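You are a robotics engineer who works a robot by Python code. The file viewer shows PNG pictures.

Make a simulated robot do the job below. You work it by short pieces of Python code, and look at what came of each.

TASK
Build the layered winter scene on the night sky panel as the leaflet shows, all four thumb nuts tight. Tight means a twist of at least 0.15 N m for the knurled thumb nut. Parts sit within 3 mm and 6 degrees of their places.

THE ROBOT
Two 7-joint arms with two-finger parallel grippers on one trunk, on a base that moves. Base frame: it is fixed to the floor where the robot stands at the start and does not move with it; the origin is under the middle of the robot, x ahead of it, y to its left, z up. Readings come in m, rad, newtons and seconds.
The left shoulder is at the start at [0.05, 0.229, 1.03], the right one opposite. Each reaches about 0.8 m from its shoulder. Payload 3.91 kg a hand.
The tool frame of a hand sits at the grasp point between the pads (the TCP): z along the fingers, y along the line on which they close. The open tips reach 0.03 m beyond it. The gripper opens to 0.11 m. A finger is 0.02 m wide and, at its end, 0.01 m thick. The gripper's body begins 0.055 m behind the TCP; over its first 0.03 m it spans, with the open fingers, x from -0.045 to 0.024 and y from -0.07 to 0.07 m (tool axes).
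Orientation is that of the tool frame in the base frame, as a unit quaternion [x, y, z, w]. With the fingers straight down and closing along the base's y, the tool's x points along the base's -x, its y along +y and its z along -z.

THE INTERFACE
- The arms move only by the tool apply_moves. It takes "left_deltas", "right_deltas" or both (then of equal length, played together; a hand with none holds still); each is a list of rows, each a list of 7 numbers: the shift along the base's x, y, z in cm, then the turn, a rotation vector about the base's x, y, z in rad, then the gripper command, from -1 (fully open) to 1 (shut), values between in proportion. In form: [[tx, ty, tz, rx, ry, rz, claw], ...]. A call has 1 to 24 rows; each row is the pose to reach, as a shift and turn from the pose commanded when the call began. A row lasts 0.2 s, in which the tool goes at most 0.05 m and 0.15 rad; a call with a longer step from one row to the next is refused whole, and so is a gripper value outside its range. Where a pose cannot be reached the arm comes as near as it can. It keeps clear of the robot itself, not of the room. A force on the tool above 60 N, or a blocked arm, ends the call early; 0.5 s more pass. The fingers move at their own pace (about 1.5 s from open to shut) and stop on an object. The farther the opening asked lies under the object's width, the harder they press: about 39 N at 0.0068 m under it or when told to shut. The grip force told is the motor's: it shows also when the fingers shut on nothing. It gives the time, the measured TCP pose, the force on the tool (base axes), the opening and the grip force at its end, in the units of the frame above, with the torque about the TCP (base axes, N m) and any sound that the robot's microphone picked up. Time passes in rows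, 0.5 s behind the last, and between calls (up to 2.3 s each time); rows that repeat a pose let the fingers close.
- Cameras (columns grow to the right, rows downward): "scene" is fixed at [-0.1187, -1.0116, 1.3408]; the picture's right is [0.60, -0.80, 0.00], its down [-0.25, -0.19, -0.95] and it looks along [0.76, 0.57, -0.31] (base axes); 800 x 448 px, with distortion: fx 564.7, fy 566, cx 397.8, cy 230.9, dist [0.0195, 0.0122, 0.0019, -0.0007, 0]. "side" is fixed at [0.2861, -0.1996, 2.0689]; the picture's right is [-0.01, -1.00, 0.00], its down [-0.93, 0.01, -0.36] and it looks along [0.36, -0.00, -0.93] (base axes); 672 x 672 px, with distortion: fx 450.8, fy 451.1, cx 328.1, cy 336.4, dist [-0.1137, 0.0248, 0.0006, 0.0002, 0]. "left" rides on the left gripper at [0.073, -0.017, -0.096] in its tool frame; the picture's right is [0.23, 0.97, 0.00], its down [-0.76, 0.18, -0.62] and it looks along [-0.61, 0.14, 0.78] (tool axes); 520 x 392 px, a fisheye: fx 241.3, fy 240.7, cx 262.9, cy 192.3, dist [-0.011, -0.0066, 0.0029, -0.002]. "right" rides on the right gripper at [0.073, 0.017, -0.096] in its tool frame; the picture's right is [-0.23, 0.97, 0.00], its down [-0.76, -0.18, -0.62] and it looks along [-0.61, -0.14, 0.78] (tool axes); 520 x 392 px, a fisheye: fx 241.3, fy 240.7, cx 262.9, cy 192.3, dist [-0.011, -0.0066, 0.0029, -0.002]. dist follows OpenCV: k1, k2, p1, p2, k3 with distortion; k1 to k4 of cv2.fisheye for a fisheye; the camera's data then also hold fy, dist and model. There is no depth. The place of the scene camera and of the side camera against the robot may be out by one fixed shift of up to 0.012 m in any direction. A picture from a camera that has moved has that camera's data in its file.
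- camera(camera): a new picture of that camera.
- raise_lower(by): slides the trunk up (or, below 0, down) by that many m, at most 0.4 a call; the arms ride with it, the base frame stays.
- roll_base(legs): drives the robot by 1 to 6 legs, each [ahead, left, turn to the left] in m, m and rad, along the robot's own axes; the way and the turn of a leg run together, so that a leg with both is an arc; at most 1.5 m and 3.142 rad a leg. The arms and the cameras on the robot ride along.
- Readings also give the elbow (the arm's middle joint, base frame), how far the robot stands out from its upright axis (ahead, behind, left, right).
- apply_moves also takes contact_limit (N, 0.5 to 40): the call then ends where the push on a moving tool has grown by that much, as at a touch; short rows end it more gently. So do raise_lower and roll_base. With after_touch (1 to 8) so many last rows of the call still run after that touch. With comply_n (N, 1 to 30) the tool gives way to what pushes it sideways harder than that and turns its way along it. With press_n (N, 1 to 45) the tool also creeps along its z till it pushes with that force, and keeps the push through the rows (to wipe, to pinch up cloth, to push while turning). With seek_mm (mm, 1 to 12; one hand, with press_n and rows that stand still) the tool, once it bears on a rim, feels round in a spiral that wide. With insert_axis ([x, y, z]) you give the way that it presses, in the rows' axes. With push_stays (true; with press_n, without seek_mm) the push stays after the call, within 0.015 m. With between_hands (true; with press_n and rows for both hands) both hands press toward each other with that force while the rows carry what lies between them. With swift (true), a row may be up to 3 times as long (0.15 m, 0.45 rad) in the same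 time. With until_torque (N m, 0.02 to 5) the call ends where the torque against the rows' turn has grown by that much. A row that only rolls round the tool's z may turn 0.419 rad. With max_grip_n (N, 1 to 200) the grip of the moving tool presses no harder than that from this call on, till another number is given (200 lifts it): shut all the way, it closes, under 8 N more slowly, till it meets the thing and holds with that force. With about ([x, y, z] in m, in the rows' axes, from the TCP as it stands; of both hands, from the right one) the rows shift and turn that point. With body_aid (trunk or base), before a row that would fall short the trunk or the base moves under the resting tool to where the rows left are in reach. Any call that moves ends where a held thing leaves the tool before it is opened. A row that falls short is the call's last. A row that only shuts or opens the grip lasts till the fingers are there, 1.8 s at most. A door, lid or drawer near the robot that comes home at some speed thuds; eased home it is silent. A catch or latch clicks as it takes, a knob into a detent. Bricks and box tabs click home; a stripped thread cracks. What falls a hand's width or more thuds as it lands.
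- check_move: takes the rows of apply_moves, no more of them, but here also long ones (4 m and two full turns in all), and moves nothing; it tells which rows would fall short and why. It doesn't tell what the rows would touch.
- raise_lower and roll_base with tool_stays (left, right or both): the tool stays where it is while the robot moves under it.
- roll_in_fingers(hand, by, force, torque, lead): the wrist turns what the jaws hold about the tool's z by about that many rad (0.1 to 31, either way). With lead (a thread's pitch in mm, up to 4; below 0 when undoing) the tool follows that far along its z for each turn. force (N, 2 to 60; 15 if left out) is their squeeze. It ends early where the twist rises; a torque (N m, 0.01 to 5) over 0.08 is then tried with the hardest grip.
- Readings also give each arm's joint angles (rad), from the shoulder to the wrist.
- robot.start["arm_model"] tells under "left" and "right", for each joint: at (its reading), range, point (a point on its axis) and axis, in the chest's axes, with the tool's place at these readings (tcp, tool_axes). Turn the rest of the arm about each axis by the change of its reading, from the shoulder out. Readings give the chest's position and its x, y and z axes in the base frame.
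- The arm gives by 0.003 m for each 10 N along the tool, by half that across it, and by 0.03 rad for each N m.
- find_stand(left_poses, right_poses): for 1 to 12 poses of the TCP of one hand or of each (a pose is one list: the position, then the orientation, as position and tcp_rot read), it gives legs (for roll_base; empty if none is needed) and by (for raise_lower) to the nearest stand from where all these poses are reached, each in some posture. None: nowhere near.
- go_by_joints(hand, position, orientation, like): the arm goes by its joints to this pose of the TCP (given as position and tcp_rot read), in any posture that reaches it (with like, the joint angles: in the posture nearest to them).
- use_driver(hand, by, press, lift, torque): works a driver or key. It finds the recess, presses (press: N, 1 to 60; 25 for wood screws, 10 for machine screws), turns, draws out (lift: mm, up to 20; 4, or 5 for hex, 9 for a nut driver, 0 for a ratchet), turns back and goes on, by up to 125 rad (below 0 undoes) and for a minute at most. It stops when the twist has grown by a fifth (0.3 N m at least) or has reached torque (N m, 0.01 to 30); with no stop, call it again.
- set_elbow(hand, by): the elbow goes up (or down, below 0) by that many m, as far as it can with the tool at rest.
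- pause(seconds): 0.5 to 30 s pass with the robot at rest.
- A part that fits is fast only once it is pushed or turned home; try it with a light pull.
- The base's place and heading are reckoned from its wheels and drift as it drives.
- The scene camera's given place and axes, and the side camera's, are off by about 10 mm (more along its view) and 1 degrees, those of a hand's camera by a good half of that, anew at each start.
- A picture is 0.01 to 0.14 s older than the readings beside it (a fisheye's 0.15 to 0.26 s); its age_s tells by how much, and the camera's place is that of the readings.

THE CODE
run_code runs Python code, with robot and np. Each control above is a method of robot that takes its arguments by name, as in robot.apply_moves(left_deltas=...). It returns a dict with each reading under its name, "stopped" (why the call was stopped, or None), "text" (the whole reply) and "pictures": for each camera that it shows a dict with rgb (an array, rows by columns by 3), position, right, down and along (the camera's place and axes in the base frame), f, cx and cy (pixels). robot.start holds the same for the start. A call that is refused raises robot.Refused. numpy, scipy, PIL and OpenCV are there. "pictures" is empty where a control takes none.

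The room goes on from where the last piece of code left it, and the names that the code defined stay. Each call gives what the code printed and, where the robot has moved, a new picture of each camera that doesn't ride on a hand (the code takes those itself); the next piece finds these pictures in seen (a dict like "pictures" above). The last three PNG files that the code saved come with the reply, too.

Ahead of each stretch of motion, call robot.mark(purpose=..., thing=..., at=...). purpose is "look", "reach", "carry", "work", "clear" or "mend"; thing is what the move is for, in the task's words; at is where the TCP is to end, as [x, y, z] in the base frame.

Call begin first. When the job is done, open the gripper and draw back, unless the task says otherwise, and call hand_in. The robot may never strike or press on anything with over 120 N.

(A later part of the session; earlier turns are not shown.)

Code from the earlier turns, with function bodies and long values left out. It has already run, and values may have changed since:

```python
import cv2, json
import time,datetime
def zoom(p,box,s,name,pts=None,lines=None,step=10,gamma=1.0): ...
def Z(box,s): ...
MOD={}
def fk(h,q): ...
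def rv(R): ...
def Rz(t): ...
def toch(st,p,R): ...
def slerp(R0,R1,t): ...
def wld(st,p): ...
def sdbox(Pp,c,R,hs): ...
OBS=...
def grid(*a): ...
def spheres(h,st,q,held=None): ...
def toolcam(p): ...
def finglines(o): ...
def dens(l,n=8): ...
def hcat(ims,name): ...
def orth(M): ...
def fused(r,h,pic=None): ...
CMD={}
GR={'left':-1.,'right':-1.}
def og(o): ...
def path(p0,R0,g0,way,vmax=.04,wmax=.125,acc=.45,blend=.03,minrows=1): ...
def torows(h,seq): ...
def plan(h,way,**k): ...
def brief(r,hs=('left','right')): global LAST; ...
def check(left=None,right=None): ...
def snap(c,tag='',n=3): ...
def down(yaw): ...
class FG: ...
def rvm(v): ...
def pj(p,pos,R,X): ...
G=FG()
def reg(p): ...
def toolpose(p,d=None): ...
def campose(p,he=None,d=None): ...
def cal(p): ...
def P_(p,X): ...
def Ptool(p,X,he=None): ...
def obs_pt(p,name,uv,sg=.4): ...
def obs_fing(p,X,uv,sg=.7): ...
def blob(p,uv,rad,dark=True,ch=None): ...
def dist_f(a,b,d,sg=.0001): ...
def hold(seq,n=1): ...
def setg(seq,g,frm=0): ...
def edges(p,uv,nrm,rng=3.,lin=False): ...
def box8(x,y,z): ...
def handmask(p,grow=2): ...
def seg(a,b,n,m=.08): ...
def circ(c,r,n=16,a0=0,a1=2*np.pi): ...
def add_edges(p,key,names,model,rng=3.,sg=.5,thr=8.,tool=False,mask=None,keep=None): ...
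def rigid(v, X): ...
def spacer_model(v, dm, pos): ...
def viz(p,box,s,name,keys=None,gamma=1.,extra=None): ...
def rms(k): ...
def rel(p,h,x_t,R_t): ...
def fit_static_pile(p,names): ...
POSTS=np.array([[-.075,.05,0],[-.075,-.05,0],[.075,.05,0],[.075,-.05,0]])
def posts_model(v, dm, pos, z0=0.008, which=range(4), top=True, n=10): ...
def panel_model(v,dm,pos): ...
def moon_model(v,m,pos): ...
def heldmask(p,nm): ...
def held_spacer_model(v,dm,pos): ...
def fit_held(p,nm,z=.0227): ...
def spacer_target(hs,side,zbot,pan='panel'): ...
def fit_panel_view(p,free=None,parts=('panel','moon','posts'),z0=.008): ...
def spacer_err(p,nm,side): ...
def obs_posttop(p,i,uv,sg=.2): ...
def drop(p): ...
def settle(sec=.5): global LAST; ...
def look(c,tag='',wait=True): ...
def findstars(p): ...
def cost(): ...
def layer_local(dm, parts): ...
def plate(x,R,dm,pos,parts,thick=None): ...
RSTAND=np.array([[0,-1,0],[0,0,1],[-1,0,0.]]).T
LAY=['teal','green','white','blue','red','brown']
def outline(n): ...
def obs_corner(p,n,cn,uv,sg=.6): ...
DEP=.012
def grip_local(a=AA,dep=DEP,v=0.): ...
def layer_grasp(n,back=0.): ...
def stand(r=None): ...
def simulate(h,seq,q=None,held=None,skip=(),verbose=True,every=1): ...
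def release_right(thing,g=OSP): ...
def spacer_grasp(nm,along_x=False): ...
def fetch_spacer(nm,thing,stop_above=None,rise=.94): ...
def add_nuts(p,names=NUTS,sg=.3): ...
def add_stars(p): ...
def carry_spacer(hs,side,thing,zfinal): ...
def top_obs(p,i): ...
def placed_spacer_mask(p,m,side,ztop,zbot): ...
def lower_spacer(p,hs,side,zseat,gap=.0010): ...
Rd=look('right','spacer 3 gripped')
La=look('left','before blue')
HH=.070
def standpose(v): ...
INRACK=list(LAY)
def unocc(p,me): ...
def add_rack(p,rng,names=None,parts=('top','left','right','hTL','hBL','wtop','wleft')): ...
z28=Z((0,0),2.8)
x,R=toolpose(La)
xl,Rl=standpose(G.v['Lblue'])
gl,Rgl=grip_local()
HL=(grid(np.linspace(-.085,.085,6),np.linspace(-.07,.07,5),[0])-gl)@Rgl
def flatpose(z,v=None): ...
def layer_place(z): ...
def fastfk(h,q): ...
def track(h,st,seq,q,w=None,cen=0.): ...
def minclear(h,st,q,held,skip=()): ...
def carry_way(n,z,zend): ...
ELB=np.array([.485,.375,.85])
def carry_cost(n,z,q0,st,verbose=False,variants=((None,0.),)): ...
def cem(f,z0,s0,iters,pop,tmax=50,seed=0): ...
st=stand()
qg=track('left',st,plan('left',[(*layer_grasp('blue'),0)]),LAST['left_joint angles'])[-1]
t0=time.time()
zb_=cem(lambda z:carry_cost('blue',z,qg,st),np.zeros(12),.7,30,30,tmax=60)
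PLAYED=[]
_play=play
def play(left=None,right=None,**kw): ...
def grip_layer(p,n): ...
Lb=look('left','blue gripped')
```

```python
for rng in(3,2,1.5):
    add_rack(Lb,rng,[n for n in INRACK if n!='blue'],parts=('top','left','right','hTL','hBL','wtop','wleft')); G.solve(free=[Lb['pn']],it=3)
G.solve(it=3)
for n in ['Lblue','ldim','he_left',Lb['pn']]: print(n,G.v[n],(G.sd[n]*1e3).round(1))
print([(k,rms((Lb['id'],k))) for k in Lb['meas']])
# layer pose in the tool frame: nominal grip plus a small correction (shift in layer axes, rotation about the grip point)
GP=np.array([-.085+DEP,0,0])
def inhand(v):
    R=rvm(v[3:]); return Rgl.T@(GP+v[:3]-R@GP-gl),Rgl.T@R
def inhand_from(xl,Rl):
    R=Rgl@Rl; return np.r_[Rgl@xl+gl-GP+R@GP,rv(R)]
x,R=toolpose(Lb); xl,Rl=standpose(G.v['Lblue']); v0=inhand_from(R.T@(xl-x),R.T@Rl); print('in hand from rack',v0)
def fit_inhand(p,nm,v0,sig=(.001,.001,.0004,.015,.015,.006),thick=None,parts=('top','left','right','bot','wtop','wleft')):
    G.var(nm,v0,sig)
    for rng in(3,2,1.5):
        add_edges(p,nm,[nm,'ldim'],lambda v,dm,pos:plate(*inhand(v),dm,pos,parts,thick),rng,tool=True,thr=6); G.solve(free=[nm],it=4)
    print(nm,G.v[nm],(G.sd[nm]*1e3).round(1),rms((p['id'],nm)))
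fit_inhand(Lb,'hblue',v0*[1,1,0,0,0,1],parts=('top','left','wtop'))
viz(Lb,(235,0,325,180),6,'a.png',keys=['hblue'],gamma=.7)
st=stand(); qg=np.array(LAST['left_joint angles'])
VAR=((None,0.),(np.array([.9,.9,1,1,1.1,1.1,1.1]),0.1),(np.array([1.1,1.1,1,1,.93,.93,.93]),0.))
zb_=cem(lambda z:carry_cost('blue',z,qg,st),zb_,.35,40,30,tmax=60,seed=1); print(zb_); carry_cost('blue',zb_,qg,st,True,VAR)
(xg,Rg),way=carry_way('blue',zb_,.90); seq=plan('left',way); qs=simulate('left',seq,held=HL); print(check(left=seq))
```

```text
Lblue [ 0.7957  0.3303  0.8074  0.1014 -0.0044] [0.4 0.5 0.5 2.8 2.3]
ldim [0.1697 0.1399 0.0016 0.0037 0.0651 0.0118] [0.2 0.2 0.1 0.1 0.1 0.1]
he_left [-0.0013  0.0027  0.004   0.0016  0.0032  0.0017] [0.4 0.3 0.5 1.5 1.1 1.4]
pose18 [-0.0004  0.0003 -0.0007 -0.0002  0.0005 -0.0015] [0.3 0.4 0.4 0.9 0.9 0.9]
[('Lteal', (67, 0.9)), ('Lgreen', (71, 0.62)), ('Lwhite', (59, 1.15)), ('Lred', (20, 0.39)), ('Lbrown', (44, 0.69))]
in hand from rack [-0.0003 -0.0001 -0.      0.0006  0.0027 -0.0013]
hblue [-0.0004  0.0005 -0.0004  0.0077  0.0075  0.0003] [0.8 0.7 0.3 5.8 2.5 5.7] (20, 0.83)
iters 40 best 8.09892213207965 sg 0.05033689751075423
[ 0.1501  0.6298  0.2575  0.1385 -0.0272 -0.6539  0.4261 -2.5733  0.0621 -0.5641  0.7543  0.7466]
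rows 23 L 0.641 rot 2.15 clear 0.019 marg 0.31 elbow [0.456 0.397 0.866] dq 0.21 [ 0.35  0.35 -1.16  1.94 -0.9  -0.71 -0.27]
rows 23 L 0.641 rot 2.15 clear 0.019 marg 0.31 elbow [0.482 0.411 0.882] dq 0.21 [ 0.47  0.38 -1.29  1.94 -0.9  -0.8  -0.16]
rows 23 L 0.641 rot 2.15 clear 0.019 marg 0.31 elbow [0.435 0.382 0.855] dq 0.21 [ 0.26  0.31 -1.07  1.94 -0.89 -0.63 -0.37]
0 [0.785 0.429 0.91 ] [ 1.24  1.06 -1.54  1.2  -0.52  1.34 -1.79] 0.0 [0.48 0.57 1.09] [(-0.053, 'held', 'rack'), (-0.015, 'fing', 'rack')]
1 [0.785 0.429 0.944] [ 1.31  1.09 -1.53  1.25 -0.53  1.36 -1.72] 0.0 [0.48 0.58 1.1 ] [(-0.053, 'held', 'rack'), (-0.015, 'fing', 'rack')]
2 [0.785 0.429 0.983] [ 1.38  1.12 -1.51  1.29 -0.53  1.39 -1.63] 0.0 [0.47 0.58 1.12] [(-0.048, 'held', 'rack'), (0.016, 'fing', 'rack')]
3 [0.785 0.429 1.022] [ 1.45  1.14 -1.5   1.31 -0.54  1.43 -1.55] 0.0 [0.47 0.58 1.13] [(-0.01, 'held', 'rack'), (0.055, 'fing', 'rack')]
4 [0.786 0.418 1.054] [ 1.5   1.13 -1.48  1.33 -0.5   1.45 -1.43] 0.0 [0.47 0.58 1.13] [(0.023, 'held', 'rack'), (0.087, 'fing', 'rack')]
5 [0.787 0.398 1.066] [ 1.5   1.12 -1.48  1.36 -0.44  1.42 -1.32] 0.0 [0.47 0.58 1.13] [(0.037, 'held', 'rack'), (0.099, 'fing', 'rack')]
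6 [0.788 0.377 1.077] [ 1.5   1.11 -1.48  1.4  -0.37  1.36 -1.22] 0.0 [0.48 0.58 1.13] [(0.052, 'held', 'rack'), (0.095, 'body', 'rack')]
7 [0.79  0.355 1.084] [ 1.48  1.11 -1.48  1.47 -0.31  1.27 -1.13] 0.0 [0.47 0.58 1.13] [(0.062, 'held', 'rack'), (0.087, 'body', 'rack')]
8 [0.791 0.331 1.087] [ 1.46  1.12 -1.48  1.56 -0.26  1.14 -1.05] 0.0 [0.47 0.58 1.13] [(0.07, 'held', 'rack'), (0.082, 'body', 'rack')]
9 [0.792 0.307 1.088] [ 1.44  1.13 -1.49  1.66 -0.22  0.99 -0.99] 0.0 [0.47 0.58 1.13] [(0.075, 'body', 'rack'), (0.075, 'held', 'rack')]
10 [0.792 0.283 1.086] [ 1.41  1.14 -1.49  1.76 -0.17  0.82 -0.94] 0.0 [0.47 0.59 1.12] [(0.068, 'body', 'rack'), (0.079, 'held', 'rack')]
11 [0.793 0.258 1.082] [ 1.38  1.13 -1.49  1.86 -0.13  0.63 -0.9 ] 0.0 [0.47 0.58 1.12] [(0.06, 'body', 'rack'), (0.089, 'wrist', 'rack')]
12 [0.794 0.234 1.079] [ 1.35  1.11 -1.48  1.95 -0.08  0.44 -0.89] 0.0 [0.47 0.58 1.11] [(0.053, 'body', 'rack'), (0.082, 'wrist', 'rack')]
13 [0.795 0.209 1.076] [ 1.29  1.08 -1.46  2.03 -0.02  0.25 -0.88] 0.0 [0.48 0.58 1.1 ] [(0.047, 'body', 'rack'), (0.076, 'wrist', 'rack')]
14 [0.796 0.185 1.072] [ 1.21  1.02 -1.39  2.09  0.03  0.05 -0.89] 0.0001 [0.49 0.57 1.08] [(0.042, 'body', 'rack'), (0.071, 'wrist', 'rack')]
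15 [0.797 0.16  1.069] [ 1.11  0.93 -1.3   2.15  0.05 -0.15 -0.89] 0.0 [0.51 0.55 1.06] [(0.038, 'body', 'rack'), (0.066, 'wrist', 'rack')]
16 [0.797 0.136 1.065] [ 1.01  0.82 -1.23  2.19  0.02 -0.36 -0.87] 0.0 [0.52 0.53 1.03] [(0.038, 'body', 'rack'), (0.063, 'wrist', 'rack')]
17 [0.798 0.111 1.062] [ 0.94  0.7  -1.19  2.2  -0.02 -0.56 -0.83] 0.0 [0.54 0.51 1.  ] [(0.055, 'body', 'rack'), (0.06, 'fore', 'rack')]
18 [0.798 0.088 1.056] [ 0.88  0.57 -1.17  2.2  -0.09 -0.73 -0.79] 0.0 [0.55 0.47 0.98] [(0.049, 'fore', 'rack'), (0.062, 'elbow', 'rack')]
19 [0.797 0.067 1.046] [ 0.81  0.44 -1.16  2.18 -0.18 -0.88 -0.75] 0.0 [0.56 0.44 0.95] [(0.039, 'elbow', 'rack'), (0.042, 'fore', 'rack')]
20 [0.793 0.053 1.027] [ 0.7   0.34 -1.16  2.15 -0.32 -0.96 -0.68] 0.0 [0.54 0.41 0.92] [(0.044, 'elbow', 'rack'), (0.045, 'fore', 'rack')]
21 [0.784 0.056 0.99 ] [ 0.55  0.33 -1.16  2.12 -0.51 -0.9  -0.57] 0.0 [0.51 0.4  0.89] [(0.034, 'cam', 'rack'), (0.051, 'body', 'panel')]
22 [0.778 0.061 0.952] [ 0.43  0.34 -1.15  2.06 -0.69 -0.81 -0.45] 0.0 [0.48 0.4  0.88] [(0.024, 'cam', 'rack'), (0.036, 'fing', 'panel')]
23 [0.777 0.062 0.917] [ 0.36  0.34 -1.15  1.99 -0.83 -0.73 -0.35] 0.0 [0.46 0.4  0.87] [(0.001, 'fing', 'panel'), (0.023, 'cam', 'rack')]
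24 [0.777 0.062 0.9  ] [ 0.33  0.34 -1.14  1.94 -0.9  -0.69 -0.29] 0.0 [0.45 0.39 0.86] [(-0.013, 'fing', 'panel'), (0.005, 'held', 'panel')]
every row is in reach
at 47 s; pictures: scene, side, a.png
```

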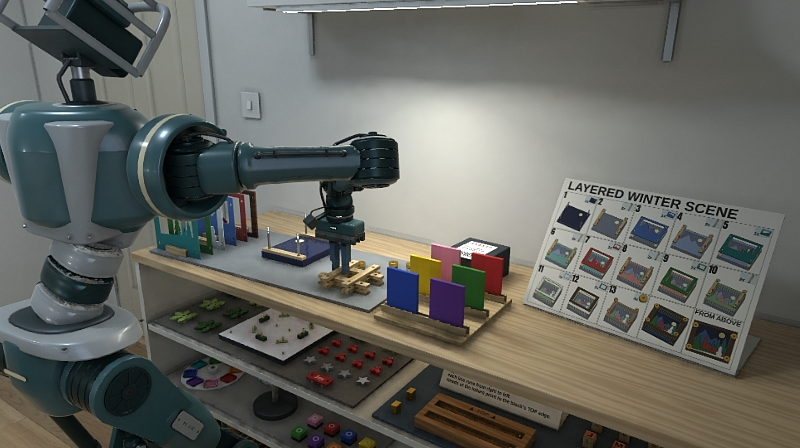

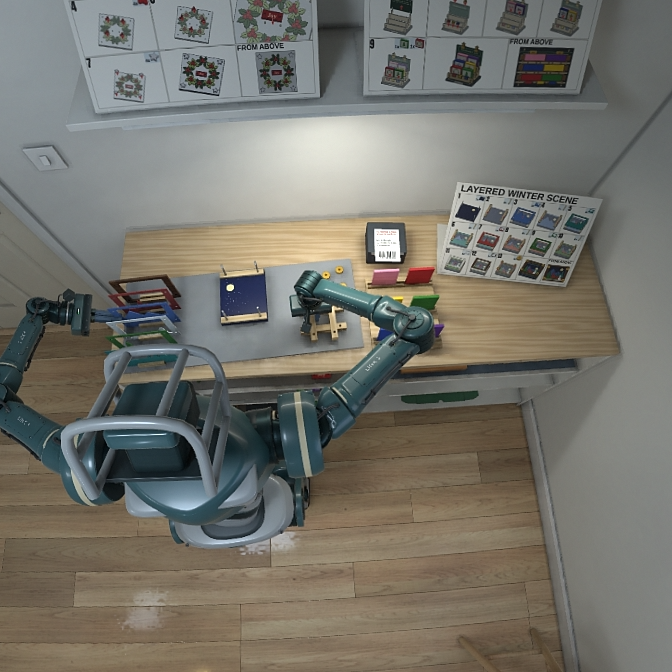

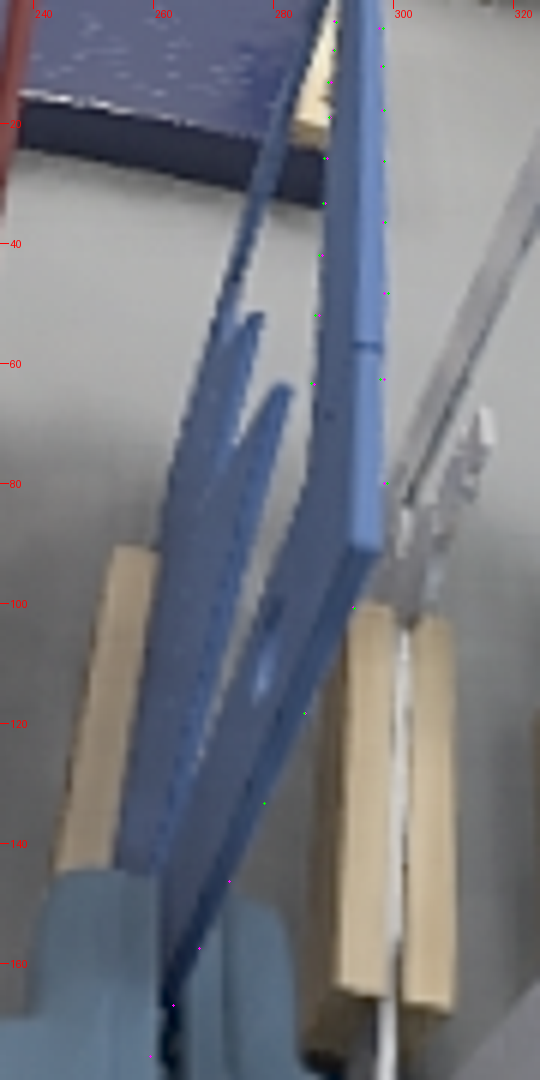

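```python
def dense(h,way,**k): return path(CMD[h][0],CMD[h][1],GR[h],way,vmax=.01,wmax=.125/4,acc=1.,**k)
def resample(h,D,**k): return path(CMD[h][0],CMD[h][1],GR[h],[(p,R,g,0) for p,R,g in D],**k)
Dn=dense('left',way); i=min(range(len(Dn)),key=lambda i:np.linalg.norm(Dn[i][0]-[.798,.12,1.063]))
s1=resample('left',Dn[:i+1],acc=.35); print(len(s1),track('left',st,s1,qg)[-1]); t=check(left=s1); assert 'every row' in t,t
robot.mark(purpose='carry',thing='blue mountain layer onto the four posts',at=[float(v) for v in layer_place(.885)[0]])
play(left=s1); INRACK.remove('blue')
Lc=look('left','blue aloft'); print(LAST['left_mean force'],LAST['left_wrist_torque'],LAST['left_opening'])
zoom(Lc,(0,0,520,392),2.8,'a.png',step=50,gamma=.8)
```

```text
19 [ 0.9786  0.7466 -1.2144  2.199  -0.0176 -0.4889 -0.8243]
t 51.4 stopped None chest z 1.1424
  left [0.7988 0.1194 1.0639] err mm [ 0.8 -0.3  0.7] mrad [ 2.8  2.9 -2.2] F [-1.3, 0.0, -0.6] T [-0.03, 0.04, 0.0] open 0.0008 39.2 
     q [0.981, 0.745, -1.21, 2.203, 0.002, -0.492, -0.841] elb [0.5323, 0.518, 1.0145]
  * left joints allow a turn about the tool's z of [3.665, -3.491]
[0.1, -0.08, -0.34] [0.02, 0.05, 0.01] 0.0008
at 52 s; pictures: scene, side, a.png
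```

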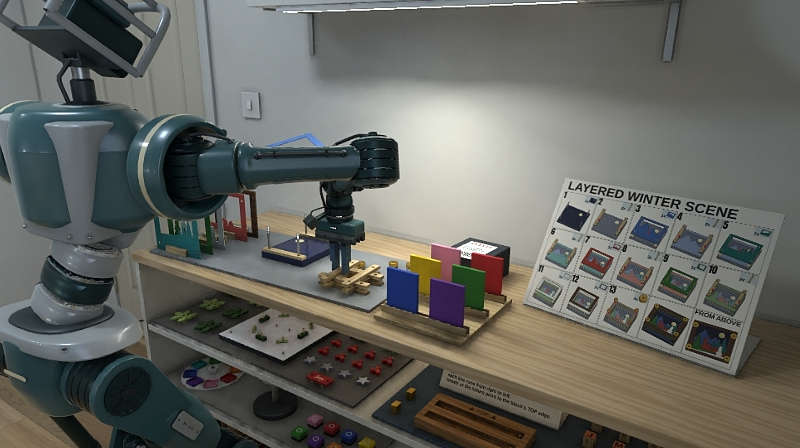

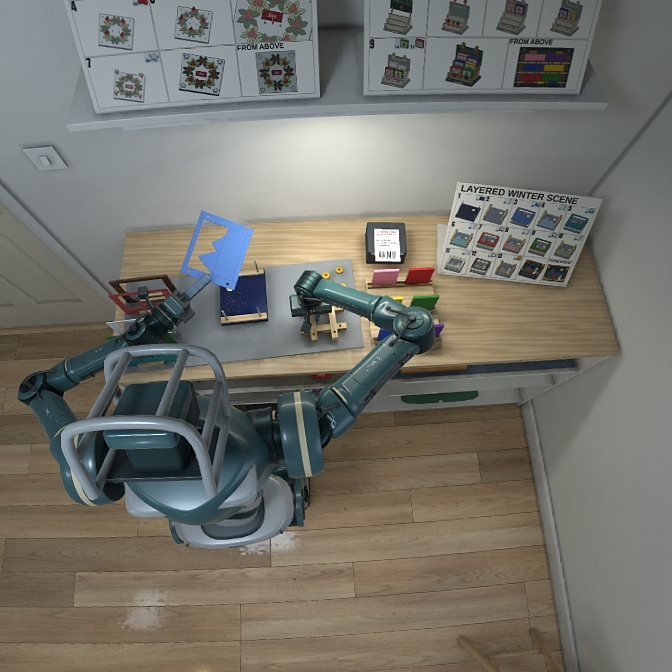

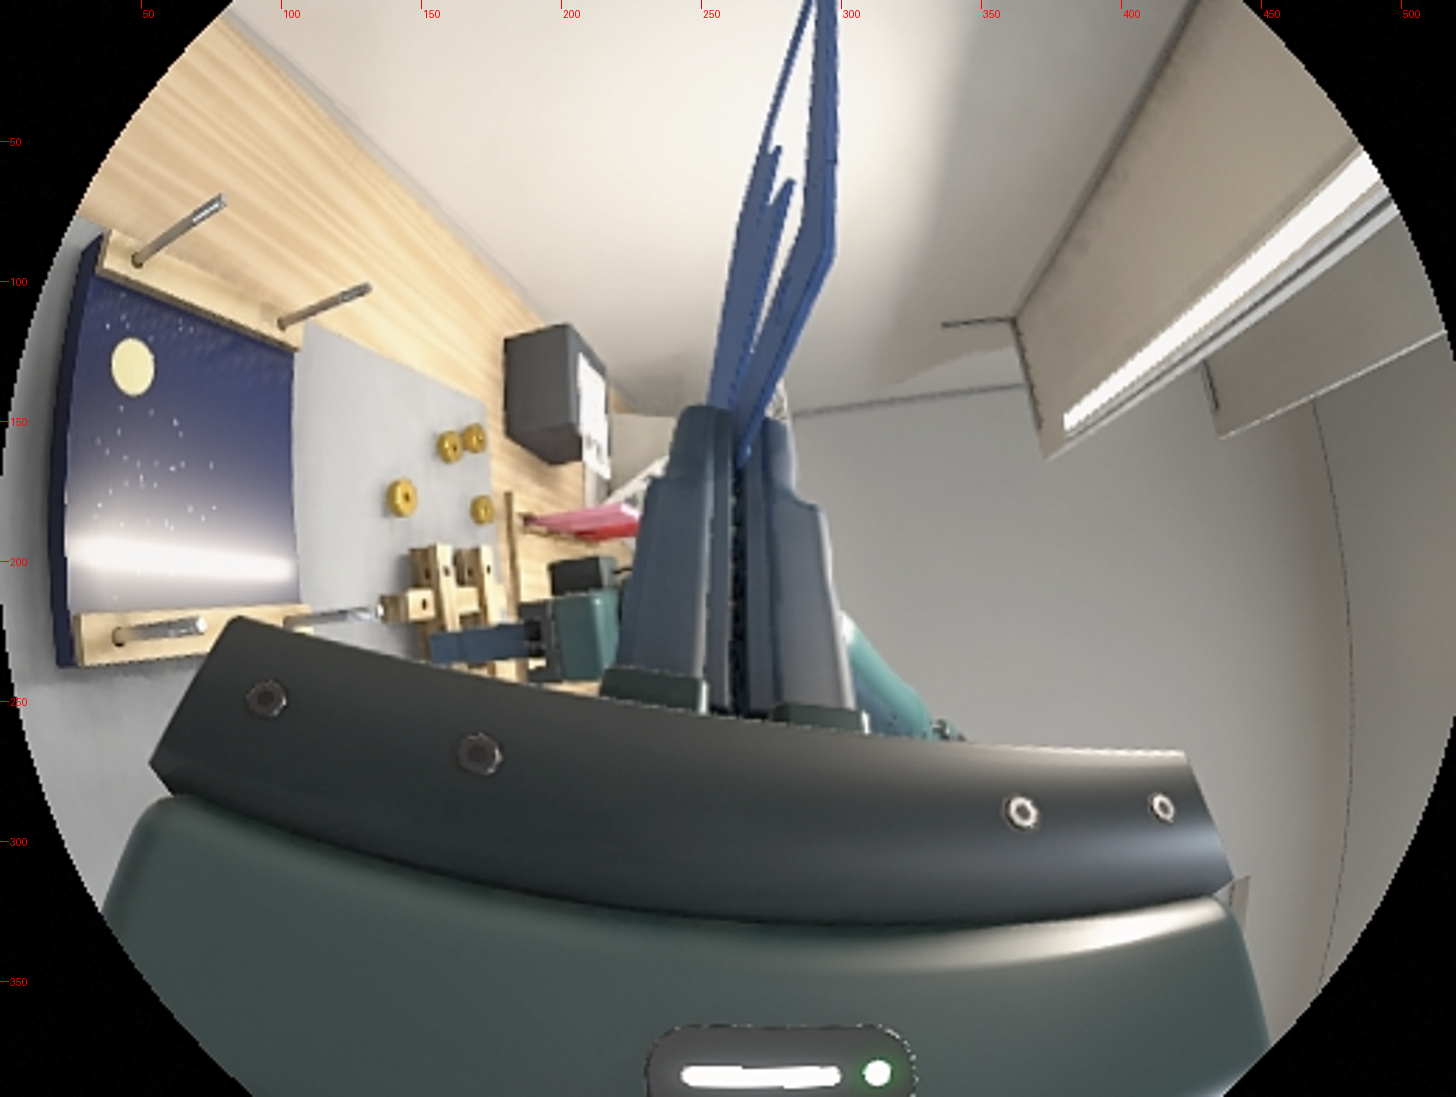

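```python
fit_inhand(Lc,'hblue2',v0*[1,1,0,0,0,1]); 
G.var('panelB',G.v['panel'],[.002,.002,.0001,.02])
def fit_posts(p,pan,z0,which=range(4),free=None,rngs=(3,2,1.5),moon=True,top=True):
    for rng in rngs:
        add_edges(p,'posts',[pan,'pdim'],lambda v,dm,pos:posts_model(v,dm,pos,z0,which,top),rng,mask=p.get('mask'),sg=.5)
        if moon: add_edges(p,'moon',[pan,'moonp'],moon_model,rng,mask=p.get('mask'),thr=20)
        G.solve(free=free or [p['pn']],it=4)
    print([(k,rms((p['id'],k))) for k in p['meas']],'tool-cmd mm',((toolpose(p)[0]-p['cmd'][0])*1e3).round(2))
add_nuts(Lc,['nutA'],.5)
fit_posts(Lc,'panelB',.014,free=[Lc['pn'],'panelB']); fit_posts(Rd,'panelB',.014,[1],free=[Rd['pn'],'panelB'])
G.solve(it=3)
for n in ['panel','panelB','he_left','he_right',Lc['pn']]: print(n,G.v[n],(G.sd[n]*1e3).round(1))
hcat([viz(Lc,(10,55,160,250),5,None),viz(Lc,(240,0,320,195),5,None)],'a.png')
rest=Dn[i+1:]; j=min(range(len(rest)),key=lambda k:abs(rest[k][0][2]-.9035))
s2=resample('left',rest[:j+1],acc=.3,vmax=.032); qs=simulate('left',s2,held=HL,skip=[('fing','panel')]); print(check(left=s2))
```

```text
hblue2 [-0.0005  0.0001 -0.0001  0.0028  0.0019  0.0014] [0.7 0.6 0.2 1.9 1.3 4.8] (44, 0.36)
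[('hblue2', (44, 0.36)), ('posts', (85, 0.76)), ('moon', (20, 0.34))] tool-cmd mm [-0.03 -0.6  -0.38]
[('s4', (16, 0.28)), ('s5', (32, 0.66)), ('s6', (16, 0.48)), ('hs3', (28, 0.45)), ('posts', (26, 1.15)), ('moon', (20, 0.29))] tool-cmd mm [ 0.79  0.07 -0.67]
panel [0.8771 0.0569 0.8273 0.0981] [0.2 0.3 0.4 1. ]
panelB [0.8773 0.0569 0.8272 0.0996] [0.4 0.6 0.1 1.7]
he_left [-0.0012  0.0027  0.0036  0.0018  0.0019  0.0017] [0.3 0.3 0.4 1.4 1.  1.2]
he_right [-0.0028  0.0075 -0.0018  0.0092 -0.0136  0.0017] [0.3 0.2 0.3 0.7 0.8 0.9]
pose19 [-0.0011  0.0002 -0.0005  0.0006  0.0007 -0.0014] [0.5 0.5 0.3 1.1 1.1 1.1]
0 [0.798 0.113 1.062] [ 0.95  0.71 -1.2   2.2  -0.02 -0.55 -0.83] 0.0 [0.54 0.51 1.  ] [(0.054, 'body', 'rack'), (0.061, 'fore', 'rack')]
1 [0.798 0.098 1.059] [ 0.92  0.63 -1.18  2.2  -0.06 -0.66 -0.8 ] 0.0 [0.55 0.49 0.99] [(0.054, 'fore', 'rack'), (0.06, 'body', 'rack')]
2 [0.798 0.079 1.053] [ 0.86  0.51 -1.17  2.19 -0.13 -0.8  -0.77] 0.0 [0.55 0.46 0.97] [(0.045, 'fore', 'rack'), (0.049, 'elbow', 'rack')]
3 [0.796 0.06  1.04 ] [ 0.78  0.39 -1.16  2.17 -0.23 -0.92 -0.72] 0.0 [0.55 0.42 0.94] [(0.036, 'elbow', 'rack'), (0.042, 'fore', 'rack')]
4 [0.79  0.052 1.014] [ 0.66  0.33 -1.17  2.14 -0.39 -0.96 -0.64] 0.0 [0.54 0.4  0.91] [(0.046, 'fore', 'rack'), (0.047, 'held', 'rhand')]
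5 [0.783 0.057 0.985] [ 0.55  0.34 -1.17  2.12 -0.54 -0.9  -0.55] 0.0 [0.51 0.4  0.89] [(0.031, 'cam', 'rack'), (0.049, 'body', 'panel')]
6 [0.778 0.061 0.955] [ 0.45  0.34 -1.16  2.07 -0.68 -0.82 -0.45] 0.0 [0.48 0.4  0.88] [(0.024, 'cam', 'rack'), (0.05, 'body', 'panel')]
7 [0.777 0.062 0.928] [ 0.39  0.35 -1.16  2.01 -0.79 -0.76 -0.37] 0.0 [0.47 0.4  0.87] [(0.023, 'cam', 'rack'), (0.033, 'held', 'panel')]
8 [0.777 0.062 0.909] [ 0.36  0.34 -1.15  1.96 -0.86 -0.72 -0.31] 0.0 [0.46 0.4  0.87] [(0.015, 'held', 'panel'), (0.023, 'cam', 'rack')]
9 [0.777 0.062 0.9  ] [ 0.34  0.34 -1.15  1.94 -0.9  -0.7  -0.28] 0.0 [0.45 0.39 0.86] [(0.005, 'held', 'panel'), (0.023, 'body', 'table')]
every row is in reach
at 52 s; pictures: scene, side, a.png
```

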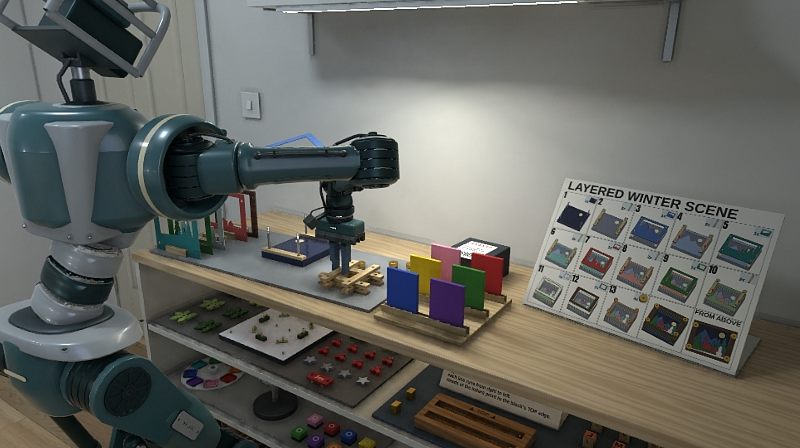

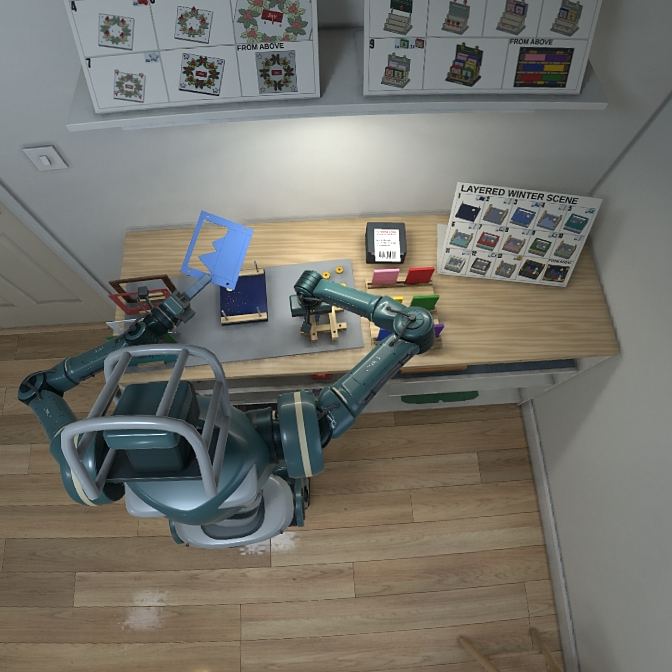

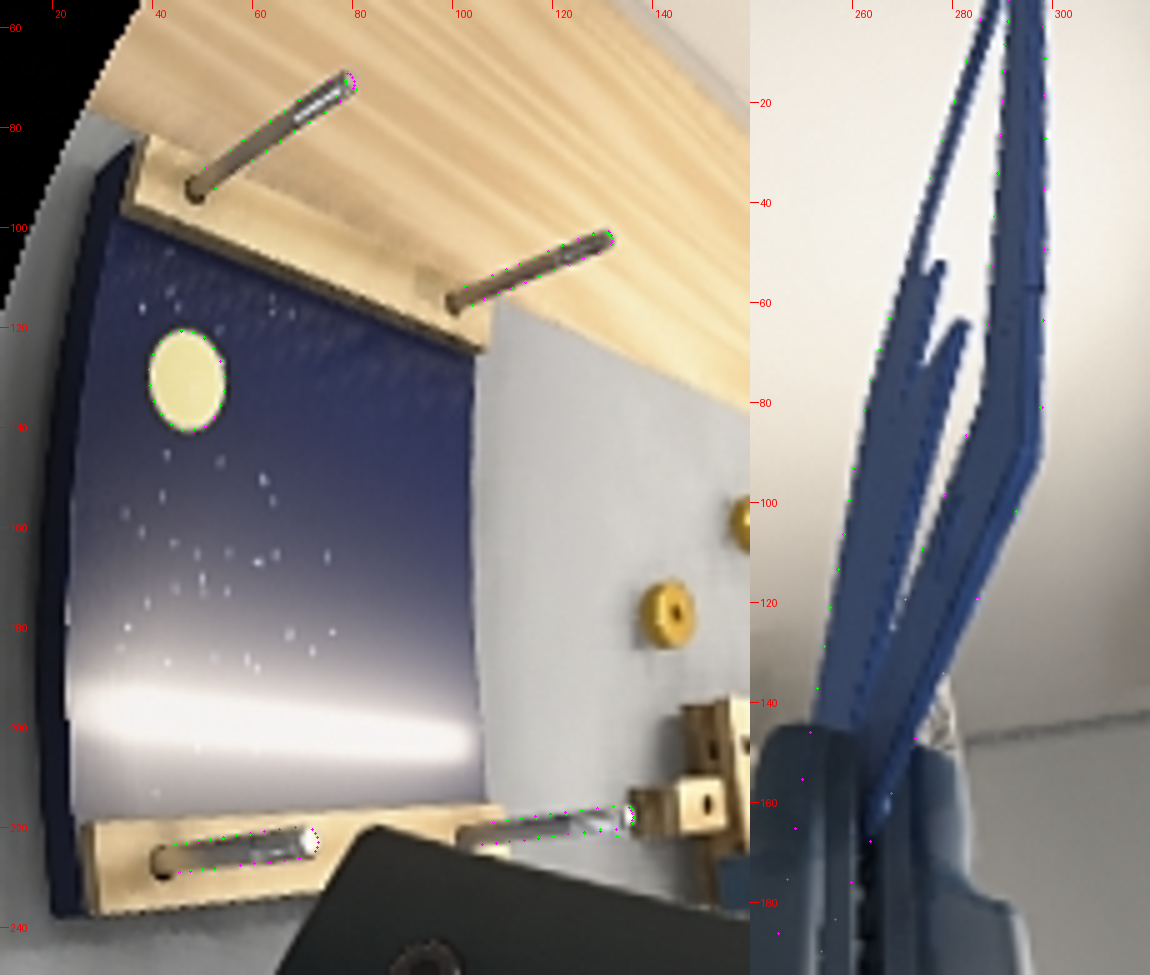

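```python
G.add(('tie','panelB'),['panel','panelB'],lambda a,b:(a-b)/np.array([.0002,.0002,.0001,.001]))
s2=s2[:-1]+[(s2[-1][0]+(s2[-2][0]-s2[-1][0])*.3,s2[-1][1],1.),s2[-1]]
play(left=s2)
Ld=look('left','blue over posts'); print(LAST['left_mean force'],LAST['left_wrist_torque'],LAST['left_opening'])
zoom(Ld,(90,0,370,250),5,'a.png',step=20,gamma=.8)
Re=look('right','pile, blue over posts',wait=False); zoom(Re,(380,100,520,280),5,'b.png',step=20)
```

```text
t 54.5 stopped None chest z 1.141
  left [0.7762 0.0608 0.9016] err mm [-0.5 -0.7  1.6] mrad [2.8 3.5 1.5] F [-0.5, 0.4, -0.3] T [-0.02, 0.03, 0.02] open 0.0008 39.4 
     q [0.33, 0.335, -1.143, 1.95, -0.885, -0.698, -0.307] elb [0.45, 0.3938, 0.8593]
  * left joints allow a turn about the tool's z of [3.84, -1.222]
[-0.32, -0.11, -0.42] [0.0, -0.01, -0.02] 0.0008
at 55 s; pictures: scene, side, a.png, b.png
```

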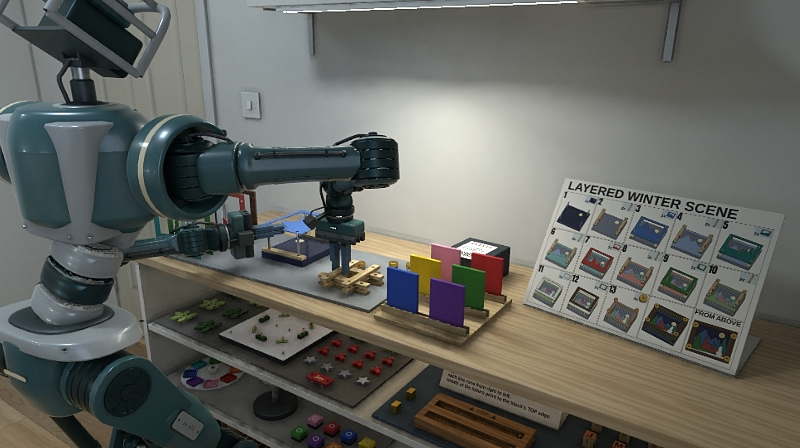

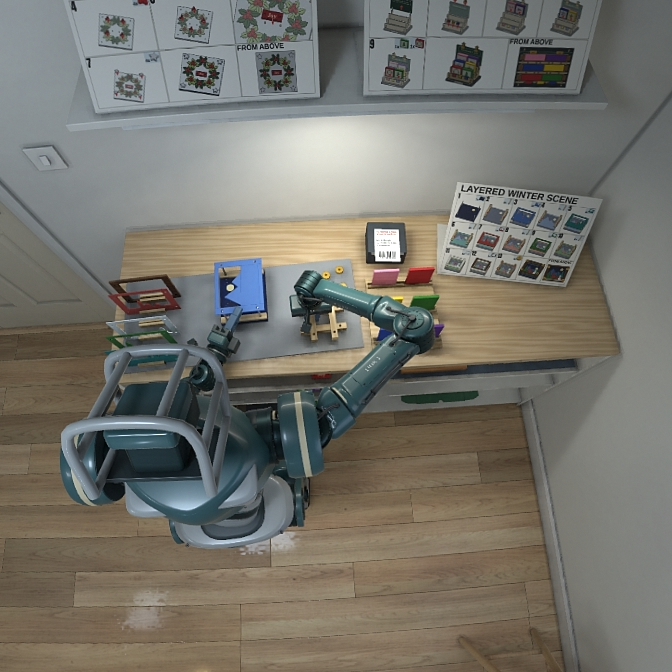

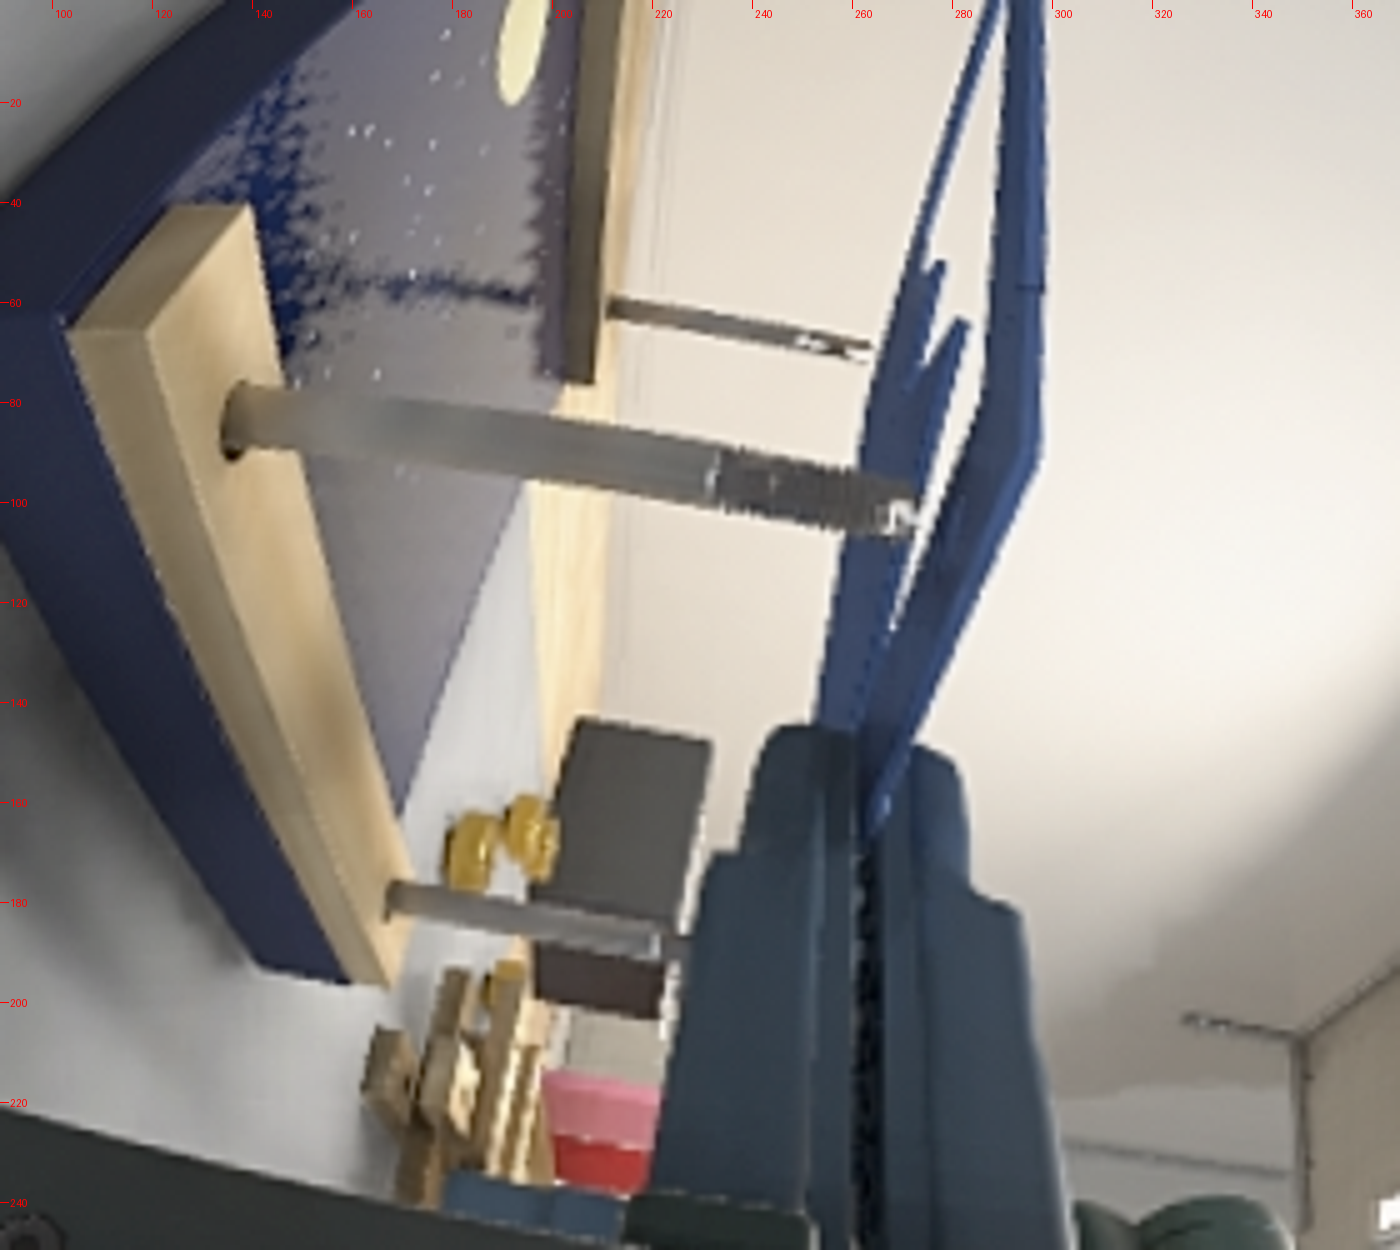

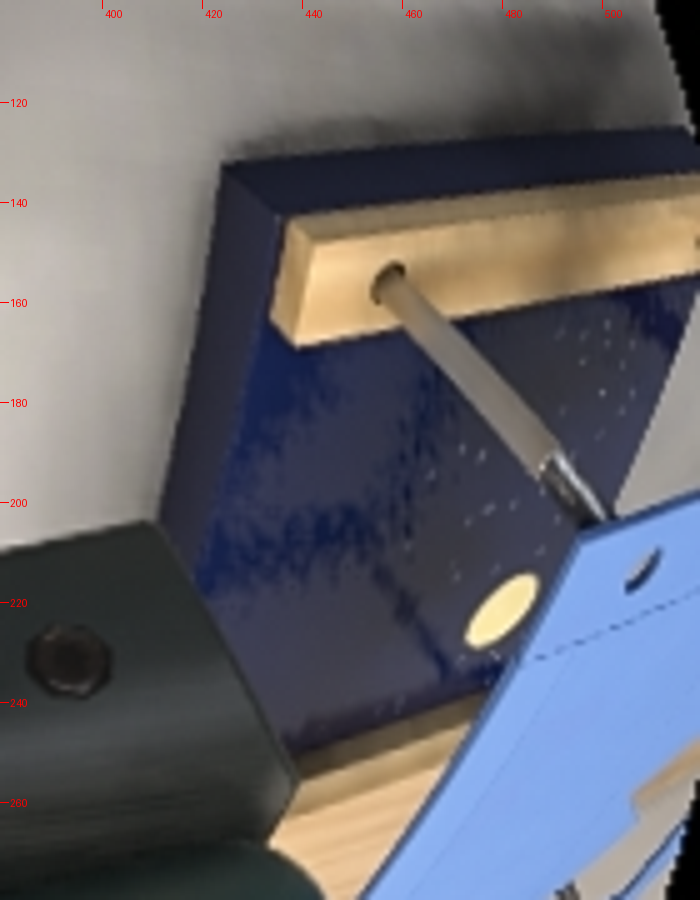

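```python
def layermask_tool(p,v):
    m=handmask(p); x,R=inhand(v)
    for a,b in zip(np.linspace(-.086,.086,7),np.linspace(-.086,.086,7)[1:]):
        for c,d in zip(np.linspace(-.071,.071,7),np.linspace(-.071,.071,7)[1:]):
            cv2.fillConvexPoly(m,cv2.convexHull(Ptool(p,grid([a,b],[c,d],[-.0015,.0015])@R.T+x).round().astype(np.int32)),1)
    return m
def layer_err(p,nm,pan='panel',th=.002,say=True):
    x,R=toolpose(p); xl,Rl=inhand(G.v[nm]); H=((POSTS+[0,0,-th/2])@Rl.T+xl)@R.T+x
    e=H-rigid(G.v[pan],POSTS+[0,0,G.v['pdim'][2]])
    if say: print('hole-post mm (NL,NR,FL,FR)',(e*1e3).round(2).tolist())
    return e
def left_fit(p,nm,v0,z0,thick=None):
    fit_inhand(p,nm,v0,sig=(.0005,.0005,.0004,.01,.01,.003),thick=thick)
    p['mask']=handmask(p)
    fit_posts(p,'panel',z0,[0,1,3],moon=False,top=False,rngs=(4,2,1.5))
    return layer_err(p,nm,th=thick or .002)
e=left_fit(Ld,'hblue3',v0*[1,1,0,0,0,1],.012); print((G.sd[Ld['pn']]*1e3).round(2))
viz(Ld,(90,0,330,210),5,'a.png',gamma=.8,extra=P_(Ld,rigid(G.v['panel'],POSTS+[0,0,G.v['pdim'][2]])))
RY=down(G.v['panel'][3]+np.pi/2)
def hover_right(thing,zfinal,side=1,at=(.885,.068,.968),atmark=None):
    p0,R0=CMD['right']; xt=np.array(at)
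    robot.mark(purpose='carry',thing=thing,at=atmark or [float(v) for v in spacer_target(np.array([0,0,.024,0,0]),side,zfinal)[0]])
    s=plan('right',[(np.r_[p0[:2],p0[2]+.05],R0,1.,.03),(np.r_[p0[:2]+(xt[:2]-p0[:2])*[.5,.25],xt[2]+.005],slerp(R0,RY,.45),1.,.06),(xt,RY,1.)],vmax=.038)
    t=check(right=s); assert 'every row' in t,t
    return play(right=s)
hover_right('third spacer, to wait over the panel',.837)
Rf=look('right','over blue'); zoom(Rf,(60,0,460,260),3.6,'b.png',step=20)
```

```text
hblue3 [-0.0004 -0.0001  0.0001  0.0017  0.0025 -0.0003] [0.4 0.4 0.1 1.7 1.2 2.8] (43, 0.41)
[('hblue3', (43, 0.41)), ('posts', (51, 0.38))] tool-cmd mm [-0.85 -0.34  0.72]
hole-post mm (NL,NR,FL,FR) [[-1.33, -0.49, 4.98], [-1.36, -0.49, 4.45], [-1.33, -0.52, 4.2], [-1.36, -0.52, 3.68]]
[0.2  0.18 0.6  1.15 1.16 0.62]
t 58.4 stopped None chest z 1.1408
  right [0.8853 0.0697 0.968 ] err mm [0.3 1.7 0. ] mrad [ 0.   0.  -0.5] F [0.6, 0.2, -0.6] T [0.01, -0.01, -0.01] open 0.0167 18.7 
     q [1.772, 0.281, -1.843, 1.269, -1.321, 1.426, -0.583] elb [0.7272, -0.1838, 1.1946]
  * right joints allow a turn about the tool's z of [3.665, -2.443]
at 59 s; pictures: scene, side, a.png, b.png
```

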